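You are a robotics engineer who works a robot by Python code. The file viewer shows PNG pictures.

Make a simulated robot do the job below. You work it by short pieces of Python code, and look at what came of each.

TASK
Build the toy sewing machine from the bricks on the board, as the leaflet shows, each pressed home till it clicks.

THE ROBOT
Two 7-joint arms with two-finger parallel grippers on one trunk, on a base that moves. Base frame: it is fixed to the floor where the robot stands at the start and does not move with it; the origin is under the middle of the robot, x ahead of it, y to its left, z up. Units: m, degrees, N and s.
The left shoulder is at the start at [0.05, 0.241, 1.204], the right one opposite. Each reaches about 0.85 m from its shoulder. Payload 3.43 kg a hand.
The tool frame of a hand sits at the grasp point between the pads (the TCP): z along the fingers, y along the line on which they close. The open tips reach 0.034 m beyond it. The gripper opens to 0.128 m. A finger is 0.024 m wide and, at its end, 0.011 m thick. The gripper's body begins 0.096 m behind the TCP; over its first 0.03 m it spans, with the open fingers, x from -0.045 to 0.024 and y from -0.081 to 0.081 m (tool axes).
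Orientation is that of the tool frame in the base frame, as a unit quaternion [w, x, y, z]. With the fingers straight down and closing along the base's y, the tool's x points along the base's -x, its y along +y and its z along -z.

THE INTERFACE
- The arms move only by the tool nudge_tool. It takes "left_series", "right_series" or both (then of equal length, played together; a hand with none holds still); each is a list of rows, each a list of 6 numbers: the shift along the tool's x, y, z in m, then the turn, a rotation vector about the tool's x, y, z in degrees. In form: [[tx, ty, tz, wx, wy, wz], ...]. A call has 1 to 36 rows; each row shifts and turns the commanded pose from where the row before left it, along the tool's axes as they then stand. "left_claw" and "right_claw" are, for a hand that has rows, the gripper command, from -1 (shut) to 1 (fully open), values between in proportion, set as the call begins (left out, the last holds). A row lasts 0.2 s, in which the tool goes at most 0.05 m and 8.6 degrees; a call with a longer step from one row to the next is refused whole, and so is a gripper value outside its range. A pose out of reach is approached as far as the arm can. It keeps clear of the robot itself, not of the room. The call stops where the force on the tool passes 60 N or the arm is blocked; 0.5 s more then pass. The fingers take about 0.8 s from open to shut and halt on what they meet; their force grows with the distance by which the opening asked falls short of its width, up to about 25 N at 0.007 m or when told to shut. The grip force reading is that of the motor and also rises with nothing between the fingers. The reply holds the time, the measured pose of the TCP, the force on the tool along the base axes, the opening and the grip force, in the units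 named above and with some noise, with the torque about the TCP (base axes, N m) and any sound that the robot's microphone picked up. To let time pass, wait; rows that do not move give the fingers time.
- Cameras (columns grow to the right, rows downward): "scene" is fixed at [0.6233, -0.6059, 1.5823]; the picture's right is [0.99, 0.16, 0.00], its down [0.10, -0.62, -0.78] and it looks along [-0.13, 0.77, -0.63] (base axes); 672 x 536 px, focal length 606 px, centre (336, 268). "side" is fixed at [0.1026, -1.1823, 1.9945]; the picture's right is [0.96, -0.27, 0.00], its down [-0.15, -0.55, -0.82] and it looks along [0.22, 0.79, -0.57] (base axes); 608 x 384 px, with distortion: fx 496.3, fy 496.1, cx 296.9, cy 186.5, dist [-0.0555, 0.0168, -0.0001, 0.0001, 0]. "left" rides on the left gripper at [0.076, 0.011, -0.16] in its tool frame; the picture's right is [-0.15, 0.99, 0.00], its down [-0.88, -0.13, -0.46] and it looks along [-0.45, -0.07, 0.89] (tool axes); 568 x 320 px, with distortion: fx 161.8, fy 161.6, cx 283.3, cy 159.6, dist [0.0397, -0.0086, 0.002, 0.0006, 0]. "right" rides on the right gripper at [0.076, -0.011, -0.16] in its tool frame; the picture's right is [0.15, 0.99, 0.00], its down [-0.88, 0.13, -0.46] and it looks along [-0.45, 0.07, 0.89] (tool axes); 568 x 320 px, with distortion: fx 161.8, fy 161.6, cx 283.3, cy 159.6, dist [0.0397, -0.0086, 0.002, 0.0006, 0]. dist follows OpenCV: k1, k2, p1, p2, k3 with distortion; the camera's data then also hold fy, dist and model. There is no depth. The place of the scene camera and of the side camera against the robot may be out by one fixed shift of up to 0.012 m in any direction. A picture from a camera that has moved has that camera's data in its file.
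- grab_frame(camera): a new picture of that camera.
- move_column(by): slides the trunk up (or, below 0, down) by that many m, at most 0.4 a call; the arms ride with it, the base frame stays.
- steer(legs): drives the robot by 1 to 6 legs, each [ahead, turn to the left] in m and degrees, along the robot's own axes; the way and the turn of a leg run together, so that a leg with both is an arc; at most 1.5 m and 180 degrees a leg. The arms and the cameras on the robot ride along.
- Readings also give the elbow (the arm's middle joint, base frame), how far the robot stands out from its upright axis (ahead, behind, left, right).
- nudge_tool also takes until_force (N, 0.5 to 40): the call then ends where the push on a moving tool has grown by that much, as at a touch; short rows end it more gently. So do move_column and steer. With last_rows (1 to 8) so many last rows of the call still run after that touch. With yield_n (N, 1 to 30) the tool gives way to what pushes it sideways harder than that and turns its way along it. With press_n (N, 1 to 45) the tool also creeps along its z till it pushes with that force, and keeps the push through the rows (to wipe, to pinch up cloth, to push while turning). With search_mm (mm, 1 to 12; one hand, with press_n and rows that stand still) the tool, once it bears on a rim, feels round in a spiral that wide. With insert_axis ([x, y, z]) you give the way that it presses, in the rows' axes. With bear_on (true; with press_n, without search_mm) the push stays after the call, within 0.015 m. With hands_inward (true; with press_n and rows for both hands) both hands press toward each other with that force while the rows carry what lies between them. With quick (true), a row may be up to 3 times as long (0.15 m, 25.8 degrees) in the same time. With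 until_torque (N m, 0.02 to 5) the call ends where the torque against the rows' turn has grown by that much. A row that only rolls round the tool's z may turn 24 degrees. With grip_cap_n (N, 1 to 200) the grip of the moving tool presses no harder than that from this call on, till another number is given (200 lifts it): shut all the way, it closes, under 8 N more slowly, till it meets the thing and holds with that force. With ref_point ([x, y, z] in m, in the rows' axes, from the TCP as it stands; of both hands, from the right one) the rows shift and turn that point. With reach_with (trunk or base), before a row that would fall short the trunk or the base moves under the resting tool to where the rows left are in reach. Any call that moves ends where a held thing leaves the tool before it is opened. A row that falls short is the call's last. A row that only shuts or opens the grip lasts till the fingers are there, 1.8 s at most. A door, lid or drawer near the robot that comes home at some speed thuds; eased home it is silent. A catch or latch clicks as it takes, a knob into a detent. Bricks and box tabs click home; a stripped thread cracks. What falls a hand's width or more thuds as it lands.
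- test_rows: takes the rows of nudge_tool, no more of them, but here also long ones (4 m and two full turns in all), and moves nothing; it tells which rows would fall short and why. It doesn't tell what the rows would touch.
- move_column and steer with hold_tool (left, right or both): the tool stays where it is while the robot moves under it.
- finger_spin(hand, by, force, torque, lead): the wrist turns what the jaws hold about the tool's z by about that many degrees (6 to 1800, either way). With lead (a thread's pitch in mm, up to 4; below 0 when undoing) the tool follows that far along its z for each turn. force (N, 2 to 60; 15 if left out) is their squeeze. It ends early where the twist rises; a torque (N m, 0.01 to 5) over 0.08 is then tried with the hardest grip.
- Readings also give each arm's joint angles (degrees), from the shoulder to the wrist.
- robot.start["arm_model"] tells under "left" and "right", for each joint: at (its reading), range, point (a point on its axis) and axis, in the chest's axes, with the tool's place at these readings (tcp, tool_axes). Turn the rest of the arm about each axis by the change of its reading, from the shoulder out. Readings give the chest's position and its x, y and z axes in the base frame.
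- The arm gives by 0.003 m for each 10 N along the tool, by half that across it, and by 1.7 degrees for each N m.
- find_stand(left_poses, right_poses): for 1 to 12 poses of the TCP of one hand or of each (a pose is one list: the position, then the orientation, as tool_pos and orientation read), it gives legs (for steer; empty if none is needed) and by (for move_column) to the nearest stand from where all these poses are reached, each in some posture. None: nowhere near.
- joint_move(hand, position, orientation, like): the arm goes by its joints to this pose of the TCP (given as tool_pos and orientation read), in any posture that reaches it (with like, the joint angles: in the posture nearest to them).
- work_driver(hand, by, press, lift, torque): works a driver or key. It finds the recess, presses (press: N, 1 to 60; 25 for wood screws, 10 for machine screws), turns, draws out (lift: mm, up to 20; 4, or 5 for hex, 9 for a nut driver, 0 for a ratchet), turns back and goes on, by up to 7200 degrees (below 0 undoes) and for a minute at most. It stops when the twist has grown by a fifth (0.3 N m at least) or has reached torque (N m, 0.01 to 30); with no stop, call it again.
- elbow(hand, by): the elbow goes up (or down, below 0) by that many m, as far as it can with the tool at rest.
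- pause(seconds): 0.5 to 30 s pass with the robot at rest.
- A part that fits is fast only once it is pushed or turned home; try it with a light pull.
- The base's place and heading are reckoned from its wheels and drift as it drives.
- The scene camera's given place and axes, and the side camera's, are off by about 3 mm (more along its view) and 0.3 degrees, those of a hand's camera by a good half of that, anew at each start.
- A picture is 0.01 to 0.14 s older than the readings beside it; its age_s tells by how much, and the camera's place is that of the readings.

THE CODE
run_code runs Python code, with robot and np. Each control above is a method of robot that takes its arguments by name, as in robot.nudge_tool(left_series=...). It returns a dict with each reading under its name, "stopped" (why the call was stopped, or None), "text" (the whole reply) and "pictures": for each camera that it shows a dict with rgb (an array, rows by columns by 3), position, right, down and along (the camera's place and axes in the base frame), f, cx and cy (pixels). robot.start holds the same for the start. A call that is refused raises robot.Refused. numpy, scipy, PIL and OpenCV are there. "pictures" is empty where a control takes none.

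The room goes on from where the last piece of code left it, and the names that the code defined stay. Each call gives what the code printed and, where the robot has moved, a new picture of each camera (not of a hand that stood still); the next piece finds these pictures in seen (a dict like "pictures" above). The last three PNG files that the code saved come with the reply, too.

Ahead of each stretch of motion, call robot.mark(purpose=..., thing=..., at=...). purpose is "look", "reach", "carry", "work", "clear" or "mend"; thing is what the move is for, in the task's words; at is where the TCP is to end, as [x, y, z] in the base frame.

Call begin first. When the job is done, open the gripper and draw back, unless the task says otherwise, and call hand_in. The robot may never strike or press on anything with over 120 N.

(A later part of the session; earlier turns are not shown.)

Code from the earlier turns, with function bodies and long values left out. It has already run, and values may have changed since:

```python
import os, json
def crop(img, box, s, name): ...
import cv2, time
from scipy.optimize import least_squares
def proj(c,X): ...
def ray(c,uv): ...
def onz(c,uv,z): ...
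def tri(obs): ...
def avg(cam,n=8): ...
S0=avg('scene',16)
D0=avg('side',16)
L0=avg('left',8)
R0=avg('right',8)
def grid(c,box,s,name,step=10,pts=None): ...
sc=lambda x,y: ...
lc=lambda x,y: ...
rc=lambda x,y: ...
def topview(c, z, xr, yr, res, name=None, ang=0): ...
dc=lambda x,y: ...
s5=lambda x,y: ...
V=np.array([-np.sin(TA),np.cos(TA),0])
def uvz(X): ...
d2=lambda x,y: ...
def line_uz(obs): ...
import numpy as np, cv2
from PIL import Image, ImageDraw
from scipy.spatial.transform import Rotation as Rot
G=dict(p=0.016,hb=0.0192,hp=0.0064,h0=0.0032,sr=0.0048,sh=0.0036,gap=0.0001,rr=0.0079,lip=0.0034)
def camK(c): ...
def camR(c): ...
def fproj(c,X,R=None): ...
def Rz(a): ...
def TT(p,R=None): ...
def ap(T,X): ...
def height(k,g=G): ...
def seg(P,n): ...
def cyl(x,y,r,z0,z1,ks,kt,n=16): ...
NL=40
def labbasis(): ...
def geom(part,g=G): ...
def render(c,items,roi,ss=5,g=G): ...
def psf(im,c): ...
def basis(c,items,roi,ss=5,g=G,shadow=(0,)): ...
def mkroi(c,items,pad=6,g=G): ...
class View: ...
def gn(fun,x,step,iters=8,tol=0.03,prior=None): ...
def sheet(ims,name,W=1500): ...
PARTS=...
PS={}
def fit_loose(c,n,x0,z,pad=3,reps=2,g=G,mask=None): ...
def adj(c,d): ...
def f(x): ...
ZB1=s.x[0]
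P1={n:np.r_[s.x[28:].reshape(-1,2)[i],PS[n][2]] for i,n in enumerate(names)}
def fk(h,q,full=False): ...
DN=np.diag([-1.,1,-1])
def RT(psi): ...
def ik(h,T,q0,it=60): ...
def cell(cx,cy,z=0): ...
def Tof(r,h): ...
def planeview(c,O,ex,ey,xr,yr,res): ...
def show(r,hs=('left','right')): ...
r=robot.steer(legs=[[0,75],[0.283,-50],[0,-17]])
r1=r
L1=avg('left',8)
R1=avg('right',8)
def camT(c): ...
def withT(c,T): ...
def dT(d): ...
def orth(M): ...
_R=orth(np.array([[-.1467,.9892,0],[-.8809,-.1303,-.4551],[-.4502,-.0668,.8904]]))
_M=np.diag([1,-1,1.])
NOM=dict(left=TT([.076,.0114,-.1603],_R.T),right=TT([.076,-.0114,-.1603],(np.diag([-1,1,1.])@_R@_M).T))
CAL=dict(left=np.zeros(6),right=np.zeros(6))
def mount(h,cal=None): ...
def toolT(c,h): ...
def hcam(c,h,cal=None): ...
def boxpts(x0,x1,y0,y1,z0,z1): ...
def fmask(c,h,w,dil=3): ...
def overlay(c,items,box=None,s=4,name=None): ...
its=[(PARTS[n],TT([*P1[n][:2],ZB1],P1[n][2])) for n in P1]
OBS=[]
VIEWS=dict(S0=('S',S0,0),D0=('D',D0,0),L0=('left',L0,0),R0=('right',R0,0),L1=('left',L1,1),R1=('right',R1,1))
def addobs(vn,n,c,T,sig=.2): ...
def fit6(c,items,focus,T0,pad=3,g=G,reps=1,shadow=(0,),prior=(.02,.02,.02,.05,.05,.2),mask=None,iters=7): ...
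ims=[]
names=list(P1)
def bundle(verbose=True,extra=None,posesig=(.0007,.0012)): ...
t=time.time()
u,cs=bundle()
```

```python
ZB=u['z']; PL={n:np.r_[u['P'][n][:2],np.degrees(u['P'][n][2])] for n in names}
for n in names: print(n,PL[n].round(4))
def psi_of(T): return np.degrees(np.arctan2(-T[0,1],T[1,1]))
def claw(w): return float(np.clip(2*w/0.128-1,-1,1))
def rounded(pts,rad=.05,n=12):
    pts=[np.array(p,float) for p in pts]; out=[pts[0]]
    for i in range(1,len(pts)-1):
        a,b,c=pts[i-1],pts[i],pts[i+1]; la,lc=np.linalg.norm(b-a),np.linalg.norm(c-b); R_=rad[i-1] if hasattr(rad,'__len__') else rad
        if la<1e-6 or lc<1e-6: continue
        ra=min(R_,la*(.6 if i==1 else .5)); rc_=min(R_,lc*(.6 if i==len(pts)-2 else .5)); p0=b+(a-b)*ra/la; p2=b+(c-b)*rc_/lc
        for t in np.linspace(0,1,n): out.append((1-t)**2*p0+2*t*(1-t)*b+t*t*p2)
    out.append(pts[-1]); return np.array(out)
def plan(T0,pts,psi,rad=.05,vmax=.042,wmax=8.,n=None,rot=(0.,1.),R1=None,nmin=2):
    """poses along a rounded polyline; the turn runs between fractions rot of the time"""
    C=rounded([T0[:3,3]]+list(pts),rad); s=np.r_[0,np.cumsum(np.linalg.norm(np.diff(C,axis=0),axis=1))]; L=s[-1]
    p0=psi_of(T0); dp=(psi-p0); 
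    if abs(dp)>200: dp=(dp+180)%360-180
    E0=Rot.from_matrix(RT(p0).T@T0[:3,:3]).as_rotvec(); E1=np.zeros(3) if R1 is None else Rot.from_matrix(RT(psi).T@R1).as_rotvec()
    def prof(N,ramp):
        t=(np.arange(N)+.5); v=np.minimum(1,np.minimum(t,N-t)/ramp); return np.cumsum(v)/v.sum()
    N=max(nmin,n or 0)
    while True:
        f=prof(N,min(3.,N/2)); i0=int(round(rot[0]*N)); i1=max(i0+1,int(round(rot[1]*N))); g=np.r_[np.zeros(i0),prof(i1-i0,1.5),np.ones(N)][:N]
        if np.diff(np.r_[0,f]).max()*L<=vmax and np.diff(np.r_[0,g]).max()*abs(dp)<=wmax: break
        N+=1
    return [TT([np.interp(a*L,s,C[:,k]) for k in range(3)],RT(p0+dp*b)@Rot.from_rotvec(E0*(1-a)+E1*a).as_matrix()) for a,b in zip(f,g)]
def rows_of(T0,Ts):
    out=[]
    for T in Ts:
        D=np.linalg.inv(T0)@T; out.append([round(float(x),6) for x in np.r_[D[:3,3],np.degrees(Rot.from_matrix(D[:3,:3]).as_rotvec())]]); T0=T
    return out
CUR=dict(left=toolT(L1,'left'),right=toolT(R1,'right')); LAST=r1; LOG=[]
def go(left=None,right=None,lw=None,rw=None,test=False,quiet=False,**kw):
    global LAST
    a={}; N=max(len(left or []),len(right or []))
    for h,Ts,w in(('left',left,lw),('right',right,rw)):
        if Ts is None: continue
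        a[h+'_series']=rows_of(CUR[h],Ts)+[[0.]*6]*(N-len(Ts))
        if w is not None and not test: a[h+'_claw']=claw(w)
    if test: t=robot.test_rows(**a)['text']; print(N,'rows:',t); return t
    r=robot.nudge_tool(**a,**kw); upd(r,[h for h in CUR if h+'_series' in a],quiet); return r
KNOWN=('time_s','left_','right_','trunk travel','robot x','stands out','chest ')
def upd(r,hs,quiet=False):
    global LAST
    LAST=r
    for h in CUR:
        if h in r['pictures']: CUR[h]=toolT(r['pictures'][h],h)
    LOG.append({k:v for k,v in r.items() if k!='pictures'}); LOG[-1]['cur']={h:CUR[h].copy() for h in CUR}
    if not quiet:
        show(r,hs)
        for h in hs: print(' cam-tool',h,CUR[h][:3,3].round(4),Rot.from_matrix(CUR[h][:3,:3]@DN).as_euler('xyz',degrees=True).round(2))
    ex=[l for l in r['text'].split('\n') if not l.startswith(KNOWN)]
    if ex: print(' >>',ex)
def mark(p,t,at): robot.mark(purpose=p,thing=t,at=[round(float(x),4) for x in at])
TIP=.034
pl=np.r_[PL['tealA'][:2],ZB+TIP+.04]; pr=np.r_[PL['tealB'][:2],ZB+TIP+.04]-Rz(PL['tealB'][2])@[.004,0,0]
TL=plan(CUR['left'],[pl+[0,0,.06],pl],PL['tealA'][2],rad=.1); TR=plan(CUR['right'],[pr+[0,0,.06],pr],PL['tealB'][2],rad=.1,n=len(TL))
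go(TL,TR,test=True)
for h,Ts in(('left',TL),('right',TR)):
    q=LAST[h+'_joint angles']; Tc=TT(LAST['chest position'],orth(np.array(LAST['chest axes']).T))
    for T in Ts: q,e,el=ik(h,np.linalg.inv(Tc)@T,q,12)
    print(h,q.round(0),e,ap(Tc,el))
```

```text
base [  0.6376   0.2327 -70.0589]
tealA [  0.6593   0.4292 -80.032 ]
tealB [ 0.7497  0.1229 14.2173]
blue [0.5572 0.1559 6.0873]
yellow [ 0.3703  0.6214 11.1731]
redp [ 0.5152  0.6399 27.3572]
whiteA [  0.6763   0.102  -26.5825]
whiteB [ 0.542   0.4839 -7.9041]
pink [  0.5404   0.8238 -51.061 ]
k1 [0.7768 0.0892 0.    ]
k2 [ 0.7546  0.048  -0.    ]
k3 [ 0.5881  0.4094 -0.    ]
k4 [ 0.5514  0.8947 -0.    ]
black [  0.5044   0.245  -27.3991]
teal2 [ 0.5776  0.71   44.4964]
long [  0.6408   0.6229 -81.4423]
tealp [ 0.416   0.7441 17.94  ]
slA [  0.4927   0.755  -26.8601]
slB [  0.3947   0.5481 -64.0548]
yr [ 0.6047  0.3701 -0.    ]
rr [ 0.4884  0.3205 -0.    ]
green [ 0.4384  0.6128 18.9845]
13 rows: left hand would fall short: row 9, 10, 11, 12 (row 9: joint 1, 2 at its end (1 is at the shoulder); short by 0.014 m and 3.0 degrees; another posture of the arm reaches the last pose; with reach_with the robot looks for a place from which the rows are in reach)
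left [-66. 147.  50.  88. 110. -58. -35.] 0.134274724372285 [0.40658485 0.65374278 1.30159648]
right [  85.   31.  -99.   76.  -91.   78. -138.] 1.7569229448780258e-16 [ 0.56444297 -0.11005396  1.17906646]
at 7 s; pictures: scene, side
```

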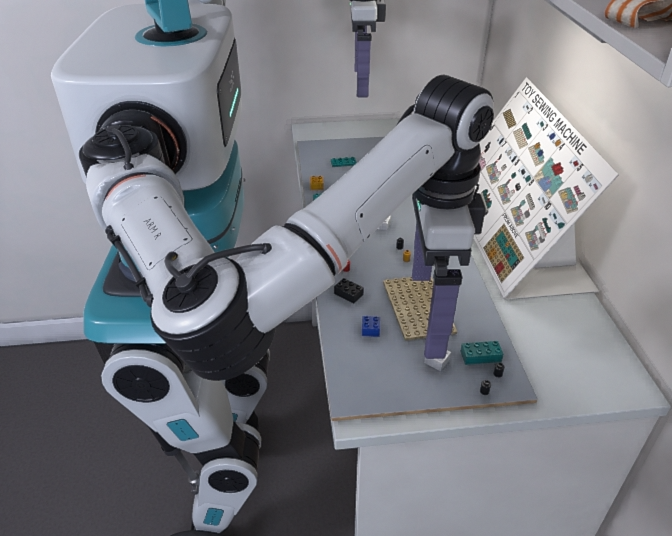

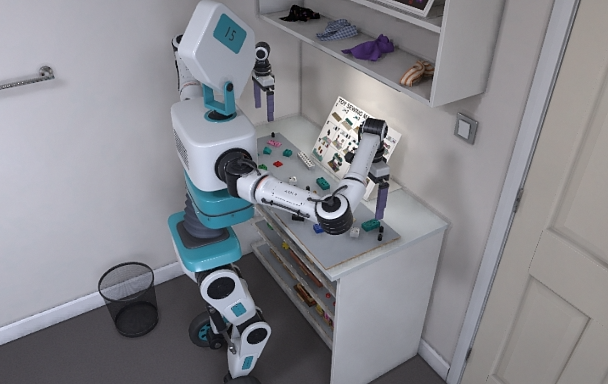

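```python
Tc=TT(LAST['chest position'],orth(np.array(LAST['chest axes']).T)); Tci=np.linalg.inv(Tc)
TM=TT([*PL['base'][:2],ZB],PL['base'][2]); AX=PL['base'][2]
def track(h,q,Ts):
    worst=0
    for T in Ts: q,e,el=ik(h,Tci@T,q,12); worst=max(worst,e)
    return q,worst,ap(Tc,el)
qL,e,el=ik('left',Tci@TT(pl,RT(-80)),[85,31,-99,76,89,-78,-45]); print(qL.round(0),e,ap(Tc,el))
seq=[('tealA',-80,3,4,0,AX),('yellow',11,3,1,0,AX+90),('redp',27,7,1,1,AX+90),('pink',-51,5,4,1,AX),('k3',0,1.5,4.5,1,AX+90),('k4',20,1.5,3.5,2,AX+90),('whiteB',-98,8,4,2,AX),('teal2',-45.5,2,4,3,AX),('long',-81,5,4,4,AX),('tealp',18,5,4,5,AX),('slB',-64,8,4,5,AX),('slA',-27,2,4,5,AX+180),('yr',20,4.5,4.5,5.3,AX+90),('rr',-70,6.5,3.5,5.3,AX)]
q=qL; T=TT(pl,RT(-80))
for n,ps,cx,cy,lv,pp in seq:
    p=np.r_[PL[n][:2],ZB+.04]; Ts=plan(T,[T[:3,3]+[0,0,.04],p+[0,0,.06],p],ps); q,w,el=track('left',q,Ts); T=Ts[-1]; print(n,'pick',q.round(0),round(w,4),el.round(2),end=' ')
    p=cell(cx,cy,.044+lv*.0192); Ts=plan(T,[T[:3,3]+[0,0,.06],p+[0,0,.04],p],pp); q,w,el=track('left',q,Ts); T=Ts[-1]; print('place',q.round(0),round(w,4),el.round(2))
q0=np.array(LAST['left_joint angles'])
qe,e,el=ik('left',Tci@TT(pl+[0,0,.02],RT(-80)),qL)
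for a in np.linspace(0,1,11):
    T,p,_=fk('left',q0*(1-a)+qe*a,True); T=Tc@T; print(round(a,1),'tip',uvz(ap(T,[0,0,.034])),'wrist',uvz(ap(Tc,p[5])),'elbow',uvz(ap(Tc,p[3])),'tilt',np.degrees(np.arccos(-T[2,2])).round(0))
```

```text
[ 81.  28. -92.  84.  83. -83. -34.] 4.648378330661191e-16 [0.44015899 0.63107803 1.15968727]
tealA pick [ 78.  27. -93.  81.  80. -80. -34.] 0.0 [0.44 0.63 1.14] place [ 78.   6. -95.  76.  80. -81.  -8.] 0.0 [0.48 0.52 1.14]
yellow pick [ 61.  94. -91. 134.  70. -68.  46.] 0.0 [0.13 0.76 1.2 ] place [ 78.   7. -96.  86.  78. -82.  91.] 0.0 [0.48 0.53 1.14]
redp pick [ 71.  71. -90. 107.  79. -75.  55.] 0.0 [0.25 0.76 1.17] place [ 80.  -5. -96.  72.  82. -82.  89.] 0.0 [0.49 0.46 1.15]
pink pick [ 70.  69. -85.  70.  88. -75. -60.] 0.0 [0.26 0.76 1.16] place [ 80.  -0. -95.  70.  82. -82.  -9.] 0.0 [0.49 0.49 1.15]
k3 pick [ 78.  33. -96. 100.  77. -79.  59.] 0.0 [0.42 0.65 1.14] place [ 81.  10. -95.  80.  82. -82.  81.] 0.0 [0.48 0.54 1.15]
k4 pick [ 70.  60. -81.  43.  89. -78.  -8.] 0.0 [0.3  0.74 1.15] place [ 83.  11. -95.  85.  84. -83.  85.] 0.0 [0.48 0.55 1.17]
whiteB pick [ 77.  49. -97. 112.  76. -78. -43.] 0.0 [0.36 0.71 1.15] place [ 82. -10. -94.  57.  85. -84. -12.] 0.0 [0.49 0.43 1.16]
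teal2 pick [ 73.  63. -88.  84.  84. -76. -34.] 0.0 [0.29 0.75 1.16] place [ 86.   9. -96.  82.  87. -83.  -7.] 0.0 [0.48 0.54 1.18]
long pick [ 77.  48. -91.  78.  83. -77. -60.] 0.0 [0.36 0.71 1.15] place [ 88.   0. -95.  72.  90. -85.  -8.] 0.0 [0.49 0.49 1.19]
tealp pick [ 65.  92. -89. 109.  83. -68.  26.] 0.0 [0.14 0.76 1.2 ] place [ 91.   0. -95.  73.  92. -86.  -8.] 0.0 [0.5  0.49 1.21]
slB pick [ 68.  79. -97. 138.  65. -75. -11.] 0.0 [0.21 0.77 1.17] place [ 90. -10. -94.  59.  92. -87. -11.] 0.0 [0.5  0.44 1.2 ]
slA pick [ 70.  79. -89.  95.  85. -72. -21.] 0.0 [0.21 0.77 1.18] place [ 93.   9. -98.  83.  94. -83. 172.] 0.0072 [0.49 0.54 1.22]
yr pick [ 80.  25. -98.  94.  80. -78.  81.] 0.0 [0.45 0.62 1.15] place [ 91.   2. -94.  73.  92. -86.  81.] 0.0 [0.49 0.5  1.21]
rr pick [  81.   23. -105.  117.   74.  -78.   17.] 0.0 [0.45 0.61 1.15] place [ 91.  -4. -95.  68.  93. -86.  -8.] 0.0 [0.5  0.47 1.21]
0.0 tip [0.631 0.504 1.057] wrist [0.631 0.504 1.327] elbow [0.373 0.658 1.345] tilt 0.0
0.1 tip [0.635 0.532 1.034] wrist [0.629 0.56  1.303] elbow [0.353 0.68  1.302] tilt 6.0
0.2 tip [0.64  0.54  1.001] wrist [0.631 0.597 1.264] elbow [0.346 0.693 1.254] tilt 12.0
0.3 tip [0.649 0.526 0.962] wrist [0.642 0.609 1.219] elbow [0.354 0.696 1.207] tilt 18.0
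0.4 tip [0.661 0.493 0.926] wrist [0.662 0.597 1.175] elbow [0.376 0.689 1.164] tilt 23.0
0.5 tip [0.674 0.446 0.897] wrist [0.688 0.562 1.14 ] elbow [0.409 0.673 1.131] tilt 26.0
0.6 tip [0.688 0.391 0.876] wrist [0.715 0.508 1.117] elbow [0.449 0.648 1.11 ] tilt 27.0
0.7 tip [0.7   0.337 0.863] wrist [0.738 0.442 1.109] elbow [0.492 0.615 1.105] tilt 25.0
0.8 tip [0.711 0.29  0.858] wrist [0.752 0.37  1.112] elbow [0.534 0.577 1.114] tilt 20.0
0.9 tip [0.727 0.255 0.859] wrist [0.756 0.299 1.124] elbow [0.57  0.535 1.138] tilt 11.0
code15:17: RuntimeWarning: invalid value encountered in arccos
  T,p,_=fk('left',q0*(1-a)+qe*a,True); T=Tc@T; print(round(a,1),'tip',uvz(ap(T,[0,0,.034])),'wrist',uvz(ap(Tc,p[5])),'elbow',uvz(ap(Tc,p[3])),'tilt',np.degrees(np.arccos(-T[2,2])).round(0))
1.0 tip [0.751 0.235 0.869] wrist [0.751 0.235 1.139] elbow [0.596 0.49  1.173] tilt nan
at 7 s; pictures: none, as the robot has not moved
```

```python
def quat(R): q=Rot.from_matrix(R).as_quat(); return [float(q[3]),float(q[0]),float(q[1]),float(q[2])]
pj=np.r_[PL['tealA'][:2],ZB+TIP+.11]
qe,e,el=ik('left',Tci@TT(pj,RT(-80)),qL)
mark('reach','teal 2x4 brick',pl)
r=robot.joint_move(hand='left',position=[float(x) for x in pj],orientation=quat(RT(-80)),like=[float(x) for x in qe])
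print(r['pictures'].keys()); upd(r,['left'])
L2=avg('left',8); CUR['left']=toolT(L2,'left'); print(CUR['left'][:3,3],pj)
crop(L2['rgb'],(0,0,568,320),2.8,'a.png')
```

```text
dict_keys([])
t 11.1 stopped None
left [0.6591 0.4292 0.9529] [ -0.06   0.25 -79.93] F [-0.4, -0.2, 0.6] M [0.0, 0.02, 0.0] w 0.1281 0.1 q [88.3, 28.6, -90.5, 85.3, 88.6, -88.7, -33.0]
 cam-tool left [0.4706 0.6562 1.0911] [ 0.04 -0.09  9.84]
[0.65977937 0.43003825 0.9525278 ] [0.65926005 0.42921718 0.95261786]
at 11 s; pictures: scene, left, side, a.png
```

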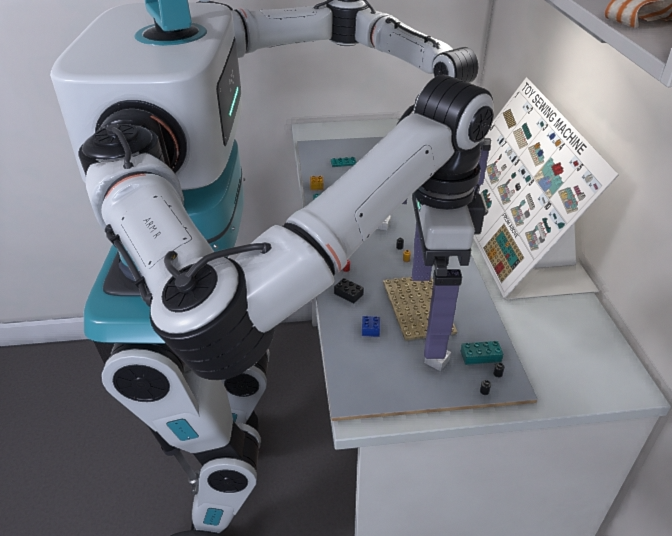

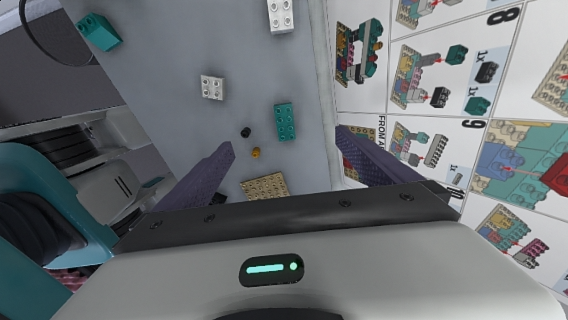

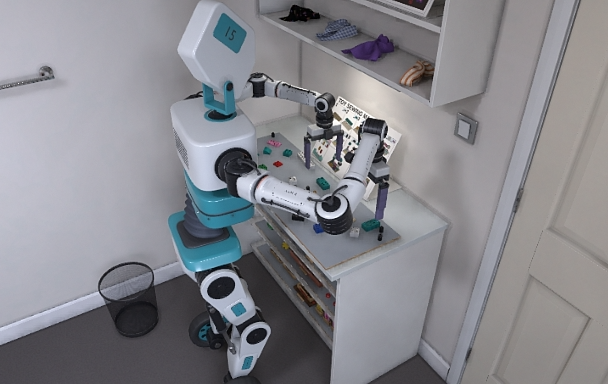

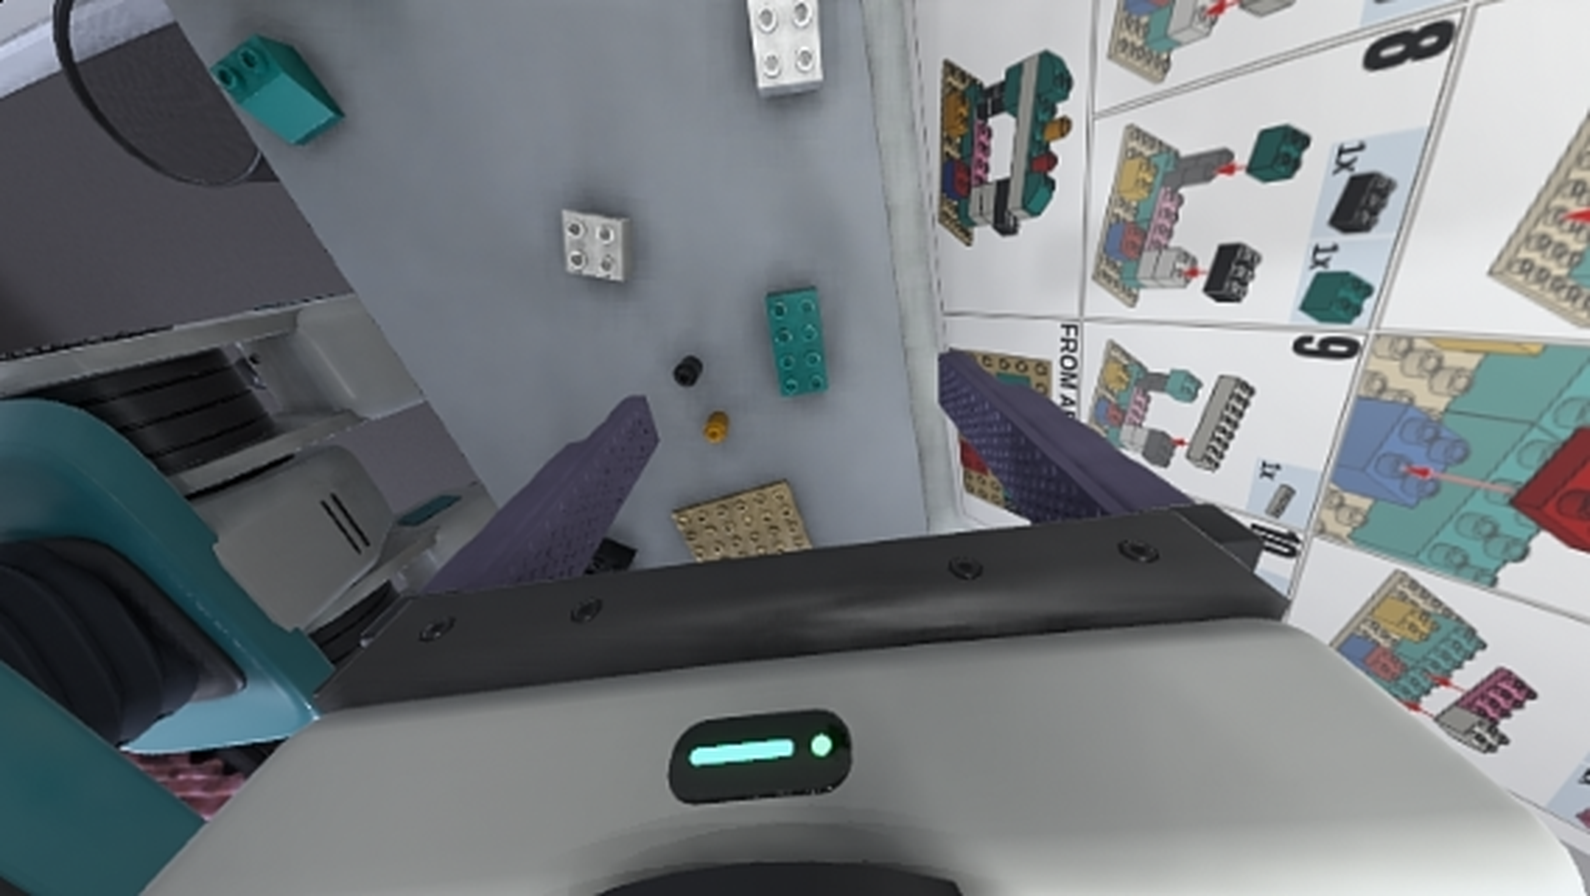

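```python
cS,cD=cs['S0'],cs['D0']
Cn={n:tri([(cS,a),(cD,b)])[0] for n,a,b in [('TL',s5(432,62),dc(312,90)),('TR',s5(892,545),dc(817,395)),('BR',s5(325,1165),dc(533,930)),('BL',s5(30,590),dc(80,570))]}
print({k:uvz(v) for k,v in Cn.items()})
ex=-V; ey=(Cn['BR']+Cn['BL']-Cn['TL']-Cn['TR']); ey-=ex*(ex@ey); ey/=np.linalg.norm(ey); LEAF=(Cn['TL'],ex,ey)
im=planeview(L2,Cn['TL'],ex,ey,(.08,.42),(.02,.32),.00022); Image.fromarray(im).save('a.png')
im=planeview(L2,Cn['TL'],ex,ey,(.15,.26),(.11,.31),.00013); Image.fromarray(im).save('b.png')
crop(L2['rgb'],(190,0,310,205),7,'c.png')
```

```text
{'TL': array([0.988, 0.479, 1.064]), 'TR': array([1.   , 0.069, 1.06 ]), 'BR': array([0.849, 0.065, 0.799]), 'BL': array([0.834, 0.47 , 0.809])}
at 11 s; pictures: a.png, b.png, c.png
```

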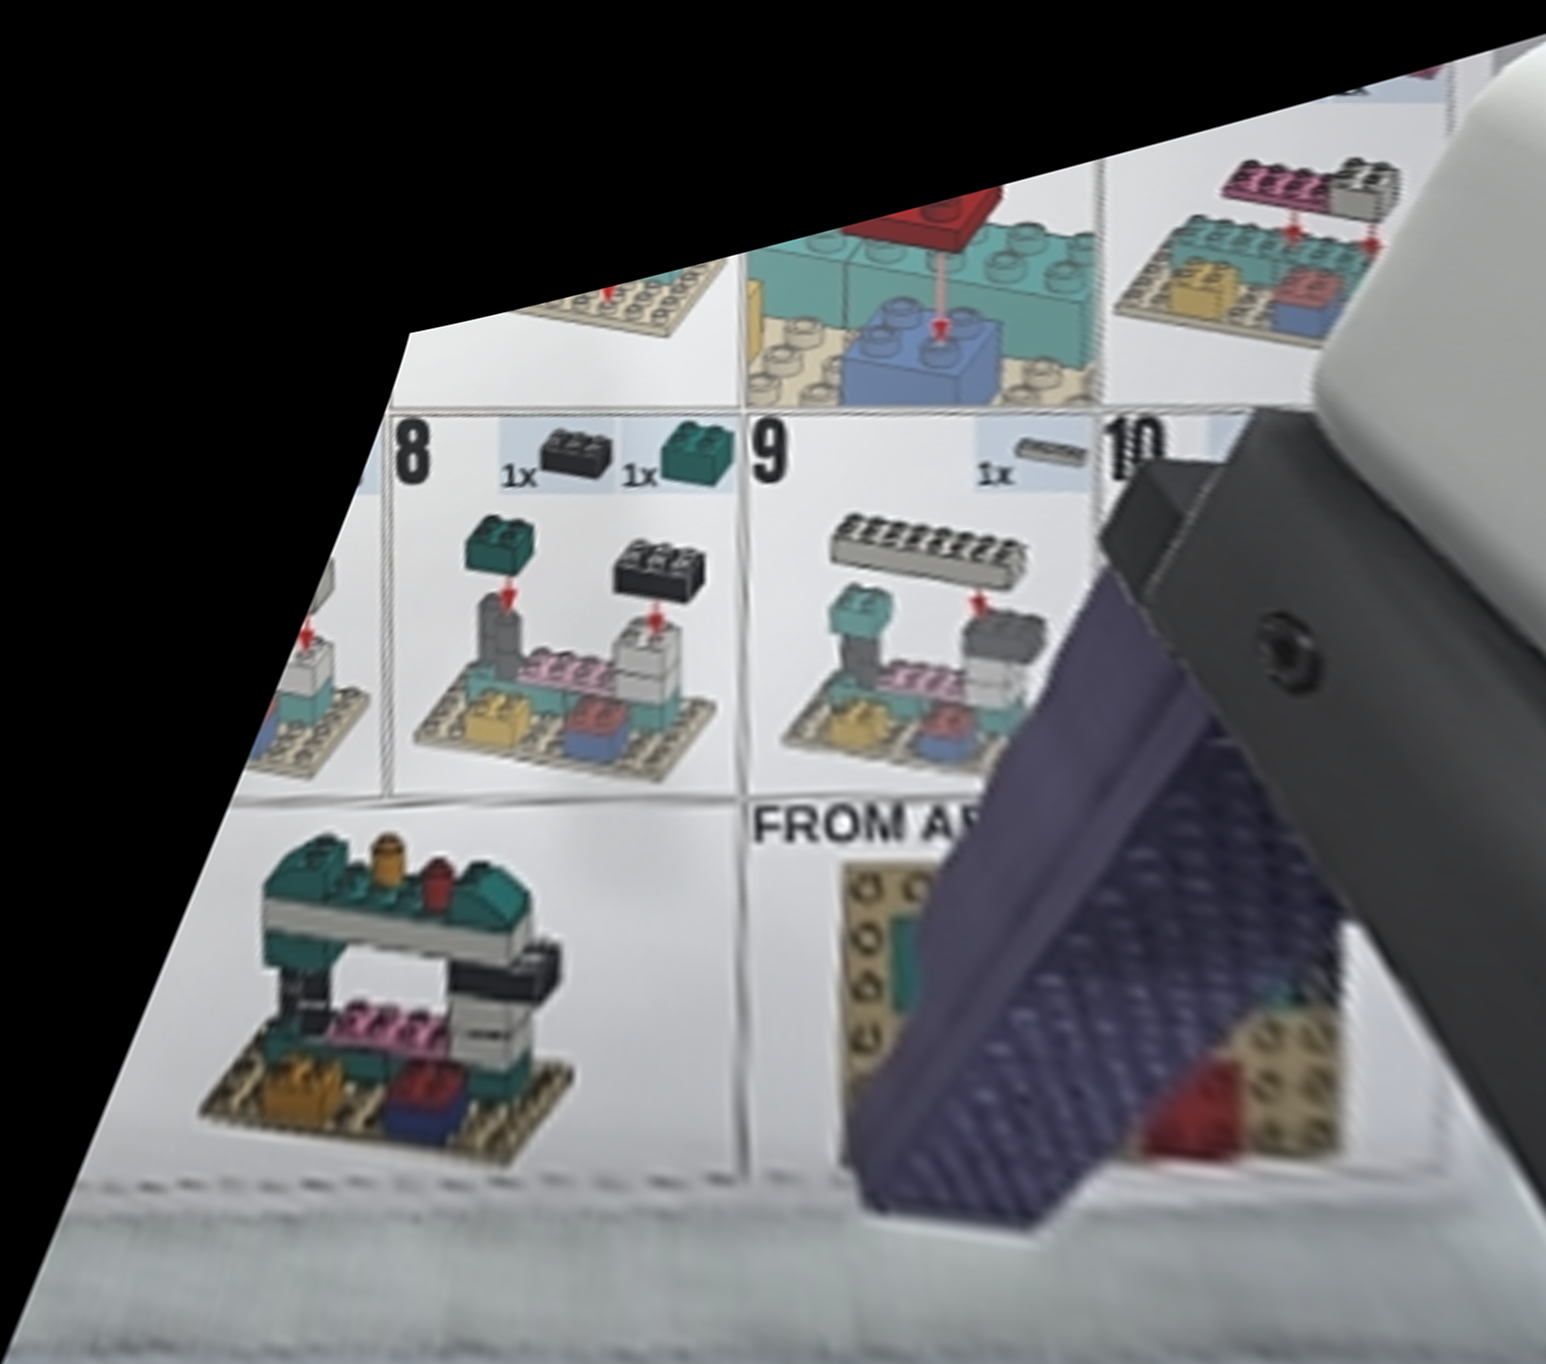

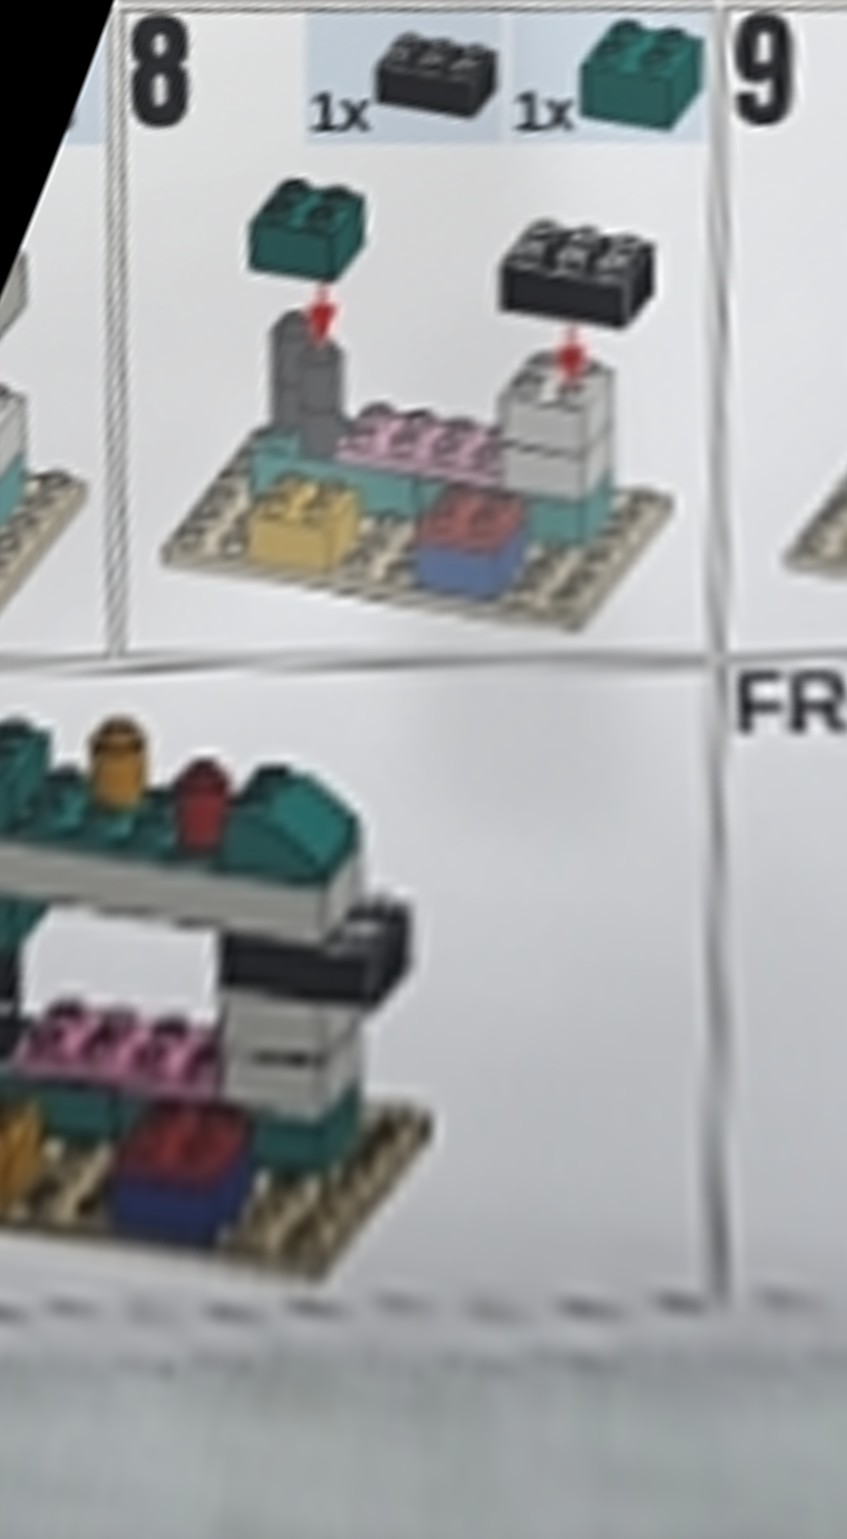

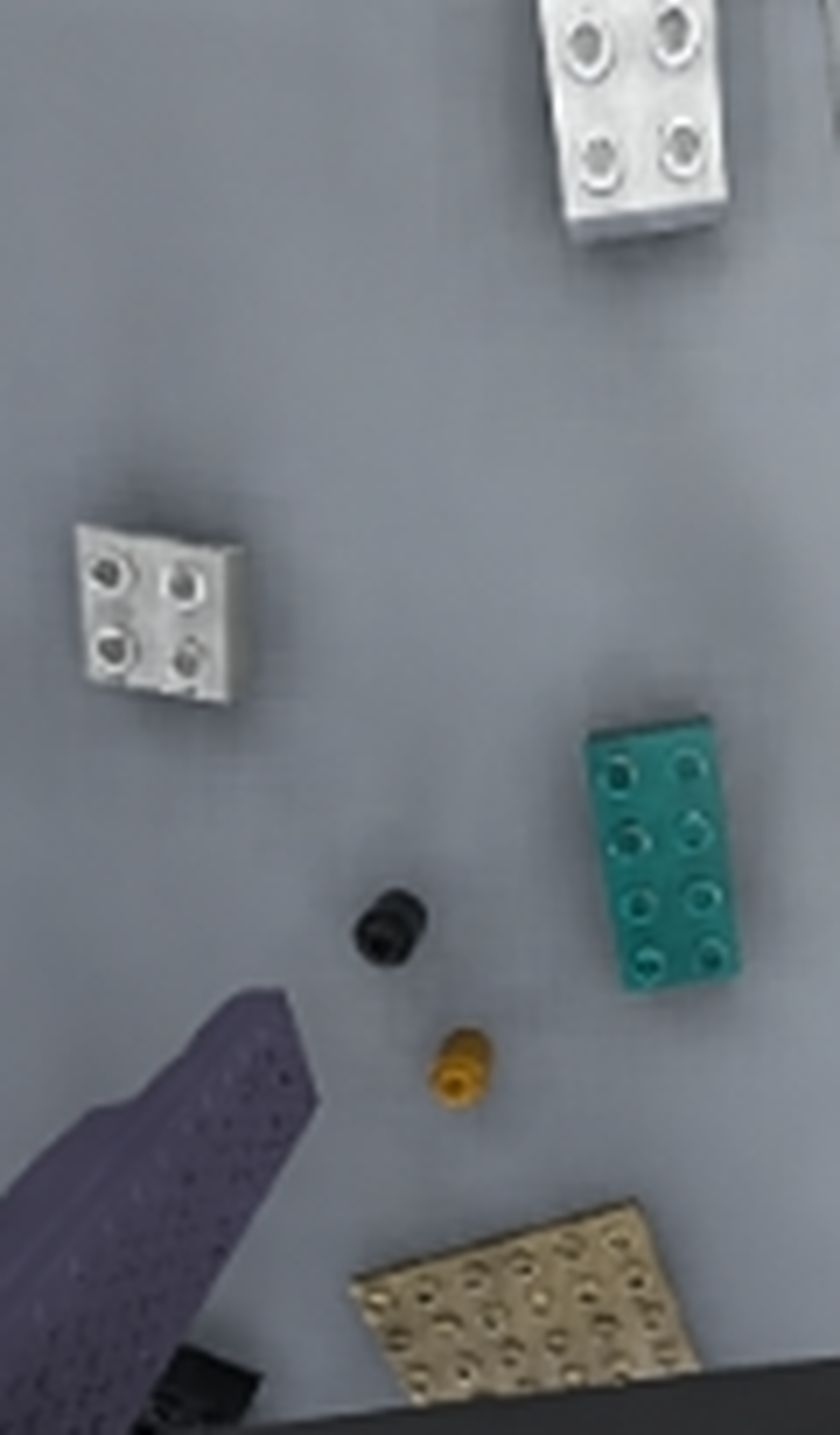

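```python
CAL['left']=u['left'].copy(); CAL['right']=u['right'].copy()
L2['psf']=L0['psf']; L2['mask']=fmask(L2,'left',.128); VIEWS['L2']=('left',L2,1)
G['hole']=.003; G['sh']=.0045; G['sr']=.0047
cs['L2']=hcam(L2,'left')
def Tl(n,x=None): x=PL[n] if x is None else x; return TT([x[0],x[1],ZB],x[2])
# psf fit
for vn,ns in(('L2',['tealA','slB','whiteB']),('R1',['tealA','black','blue']),('S0',['tealB','blue','black'])):
    c=cs[vn]; xs={n:fit_loose(c,n,PL[n],ZB)[0] for n in ns}; print(vn,{n:((xs[n]-PL[n])*[1e3,1e3,1]).round(1) for n in ns}); out=[]
    for s_ in(.4,.5,.6,.75,.9,1.1):
        for k_ in(0,.3,.6,1.):
            c['psf']=(s_,k_); e=0
            for n in ns: it=[(PARTS[n],Tl(n,xs[n]))]; v=View(c,it,pad=3); v.res(it,upd=True); e+=v.rms
            out.append((round(e,2),s_,k_))
    out.sort(); print(out[:4]); c['psf']=out[0][1:]
    for k,(kk,cc,ep) in VIEWS.items():
        if kk==VIEWS[vn][0]: cc['psf']=c['psf']; cs[k]['psf']=c['psf']
# geometry fit
sets=[('L2','tealA'),('L2','whiteB'),('L2','slB'),('L2','k3'),('L2','yr'),('S0','tealB'),('S0','blue'),('S0','black'),('S0','whiteA'),('S0','k2'),('S0','rr'),('S0','slB'),('S0','slA'),('S0','pink'),('S0','tealp'),('S0','redp'),('S0','base'),('L2','base'),('L1','black'),('L1','blue')]
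keys=['hb','hp','h0','sr','sh','gap','rr','lip','hole']
for rep in range(3):
    vs=[]
    for vn,n in sets:
        x,v,sd=fit_loose(cs[vn],n,PL[n],ZB); vs.append((v,n,x))
    def fun(y,up):
        g=dict(G); g.update(dict(zip(keys,y[:len(keys)]))); return np.concatenate([v.res([(PARTS[n],TT([x[0],x[1],ZB-(g['hb']-G['hb'])/2*(height(PARTS[n][0])>.01)],x[2]))],g,upd=up) for v,n,x in vs])
    y,sd=gn(fun,[G[k] for k in keys],[.0003]*len(keys),iters=3); G.update(dict(zip(keys,y))); print({k:round(G[k]*1000,2) for k in keys})
sheet([v.pic(3) for v,n,x in vs],'a.png')
```

```text
L2 {'tealA': array([4.3, 4.6, 0. ]), 'slB': array([ 3.6,  1.2, -0.6]), 'whiteB': array([-0.8,  1.9,  1.5])}
[(np.float64(34.16), 0.75, 0), (np.float64(34.16), 0.9, 0), (np.float64(34.31), 0.9, 0.3), (np.float64(34.39), 1.1, 0.3)]
R1 {'tealA': array([-0.2, -0.3,  0.5]), 'black': array([-0. , -0.8,  0.2]), 'blue': array([ 0.4, -0.4,  0.1])}
[(np.float64(13.01), 0.9, 0), (np.float64(13.19), 1.1, 0.6), (np.float64(13.22), 0.9, 0.3), (np.float64(13.23), 1.1, 0.3)]
S0 {'tealB': array([0.3, 0.1, 0.4]), 'blue': array([ 0.1,  0.1, -0.3]), 'black': array([-0.2, -0.1, -0.2])}
[(np.float64(23.66), 0.6, 0), (np.float64(23.95), 0.5, 0), (np.float64(24.11), 0.6, 0.3), (np.float64(24.14), 0.75, 0.3)]
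{'hb': np.float64(18.43), 'hp': np.float64(5.51), 'h0': np.float64(2.77), 'sr': np.float64(4.56), 'sh': np.float64(5.04), 'gap': np.float64(0.39), 'rr': np.float64(7.48), 'lip': np.float64(4.59), 'hole': np.float64(2.65)}
{'hb': np.float64(18.43), 'hp': np.float64(5.51), 'h0': np.float64(2.77), 'sr': np.float64(4.56), 'sh': np.float64(5.04), 'gap': np.float64(0.39), 'rr': np.float64(7.48), 'lip': np.float64(4.59), 'hole': np.float64(2.65)}
{'hb': np.float64(18.43), 'hp': np.float64(5.51), 'h0': np.float64(2.77), 'sr': np.float64(4.56), 'sh': np.float64(5.04), 'gap': np.float64(0.39), 'rr': np.float64(7.48), 'lip': np.float64(4.59), 'hole': np.float64(2.65)}
at 11 s; pictures: a.png
```

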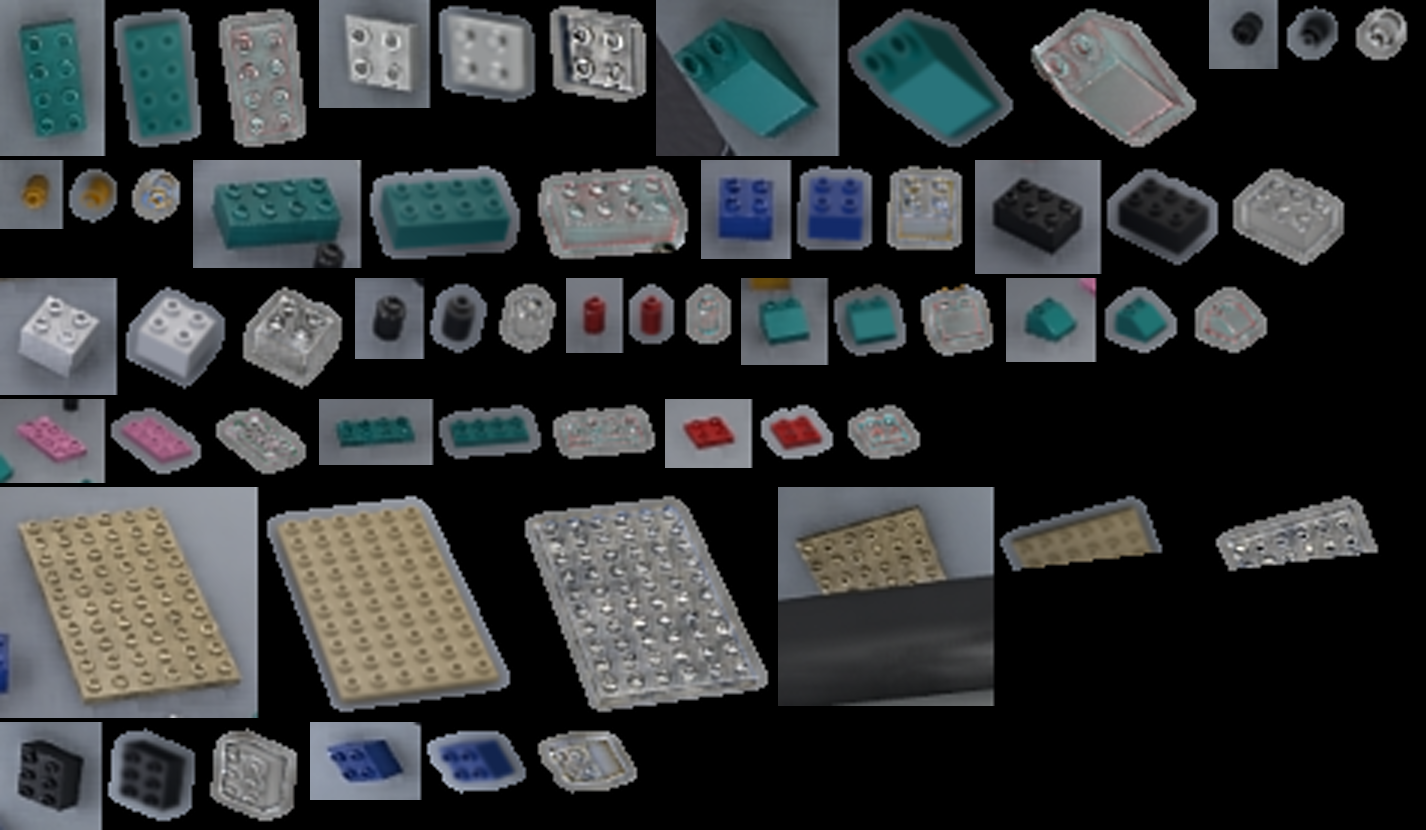

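```python
G.update(hb=.0192,hp=.0064,h0=.0032,sr=.0046,sh=.0046,gap=.0003,rr=.0076,lip=.0045,hole=.0028)
for k,(kk,cc,ep) in VIEWS.items():
    cc['psf']=dict(left=(.65,.1),right=(.9,0),S=(.6,.1),D=(.6,.1))[kk]; cs[k]['psf']=cc['psf']
PSF=dict(left=(.65,.1),right=(.9,0),scene=(.6,.1),side=(.6,.1))
def coarse(c,items,focus,rng,mask=None,shadow=(0,)):
    px=np.linalg.norm(items[focus[0]][1][:3,3]-c['position'])/c['f']; st=max(1.0*px,rng/5); k=int(np.ceil(rng/st))
    v=View(c,items,focus,pad=int(rng/px)+2,mask=mask,shadow=shadow,ss=2); best=None
    for i in range(-k,k+1):
        for j in range(-k,k+1):
            if i*i+j*j>k*k+1: continue
            D=TT([i*st,j*st,0]); e=(v.res([(p,D@T) for p,T in items])**2).sum()
            if best is None or e<best[0]: best=(e,i*st,j*st)
    return np.array([best[1],best[2],0])
from scipy.ndimage import map_coordinates
def sil_pts(c,h,w,cal=None,rf=.002):
    """subpixel outline points of the fingers"""
    cc=withT(c,mount(h,cal)); I=cv2.GaussianBlur(c['f32'],(0,0),.5); out=[]
    for s in(1,-1):
        yi=s*w/2; cy=cc['position'][1]
        lines=[([-.012,yi,-.06],[-.012,yi,.028],[0,-s,0],'in'),([.012,s*(w/2+.011),-.004],[.012,s*(w/2+.011),.028],[0,s,0],'out'),([.012,s*(w/2+.017),-.07],[.012,s*(w/2+.017),-.016],[0,s,0],'out2'),([-.008,yi,.034],[.008,yi,.034],[0,-s,0],'tipin'),([.012,s*(w/2+.004),.034],[.012,s*(w/2+.007),.034],[0,0,1],'tip')]
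        for a,b,nrm,kind in lines:
            a,b=np.array(a),np.array(b); A,B=fproj(cc,[a,b]); n_=int(np.clip(np.linalg.norm(A-B)/2,2,14)); t=(B-A)/np.linalg.norm(B-A); nn=np.array([-t[1],t[0]])
            if (fproj(cc,a+np.array(nrm)*.001)[0]-A)@nn<0: nn=-nn
            for f_ in np.linspace(0,1,n_):
                p=fproj(cc,a+(b-a)*f_)[0]; ds=np.arange(-6,6.01,.25); q=p+ds[:,None]*nn
                pr=np.stack([map_coordinates(I[...,k],[q[:,1],q[:,0]],order=3,mode='nearest') for k in range(3)],1) if False else np.stack([cv2.remap(I[...,k],q[None,:,0].astype(np.float32),q[None,:,1].astype(np.float32),cv2.INTER_CUBIC)[0] for k in range(3)],1)
                g=np.linalg.norm(np.gradient(pr,axis=0),axis=1)*4; i=np.argmax(g[8:-8])+8
                if g[i]<15: continue
                o=pr[min(i+10,48)]; o2=pr[48]; inn=pr[max(i-10,0)]
                if np.linalg.norm(o-o2)>20 or inn[2]<inn[1]*1.15: continue
                ww=g[i-5:i+6]**2; out.append((p+nn*(ww@ds[i-5:i+6])/ww.sum(),s,w,kind))
    return out
def sil_res(c,h,pts,cal,rf,th=.011,th2=.017,wd=.012):
    cc=withT(c,mount(h,cal)); r=ray(cc,[p[0] for p in pts]); o=cc['position']; out=[]
    for d,(uv,s,w,kind) in zip(r,pts):
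        if kind=='in': P,ax,nr=[-wd+rf,s*(w/2+rf),0],[0,0,1],[-1,-s,0]
        elif kind=='out': P,ax,nr=[wd-rf,s*(w/2+th-rf),0],[0,0,1],[1,s,0]
        elif kind=='out2': P,ax,nr=[wd-rf,s*(w/2+th2-rf),0],[0,0,1],[1,s,0]
        elif kind=='tipin': P,ax,nr=[0,s*(w/2+rf),.034-rf],[1,0,0],[0,-s,1]
        else: P,ax,nr=[wd-rf,0,.034-rf],[0,1,0],[1,0,1]
        n=np.cross(d,ax); n/=np.linalg.norm(n); n*=np.sign(n@nr); out.append((n@(o-P)-rf))
    return np.array(out)
SIL={vn:sil_pts(c,k,.128) for vn,(k,c,ep) in VIEWS.items() if k in CAL}
print({k:len(v) for k,v in SIL.items()})
def fs(x):
    r=[sil_res(VIEWS[vn][1],VIEWS[vn][0],p,x[:6] if VIEWS[vn][0]=='left' else x[6:12],x[12],.011+x[13],.017+x[14])/.0002 for vn,p in SIL.items()]
    return np.r_[np.concatenate(r),x[:12]/([.002]*3+[.003]*3+[.002]*3+[.003]*3),(x[12]-.002)/.001,x[13]/.0005,x[14]/.002]
s=least_squares(fs,np.r_[np.zeros(12),.002,0,0],loss='soft_l1',x_scale=.001); print((s.x*1000).round(2),np.sqrt((s.fun**2).mean()),(np.sqrt(np.diag(np.linalg.inv(s.jac.T@s.jac)))*1000).round(2))
sheet([np.array(grid(VIEWS[vn][1],(140,100,440,220),5,None,0,[p[0] for p in SIL[vn]])) for vn in('L1','R1')],'a.png')
```

```text
{'L0': 66, 'R0': 52, 'L1': 71, 'R1': 54, 'L2': 48}
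[-3.28 -0.81  3.64 -4.05 -4.09 -1.45  0.9  -1.8  -0.61 -7.34 -5.49  0.58  1.37 -0.68 -0.31] 2.889610835601317 [0.27 0.3  0.25 1.09 1.41 1.1  0.3  0.44 0.31 1.46 1.72 1.84 0.18 0.24 0.29]
at 11 s; pictures: a.png
```

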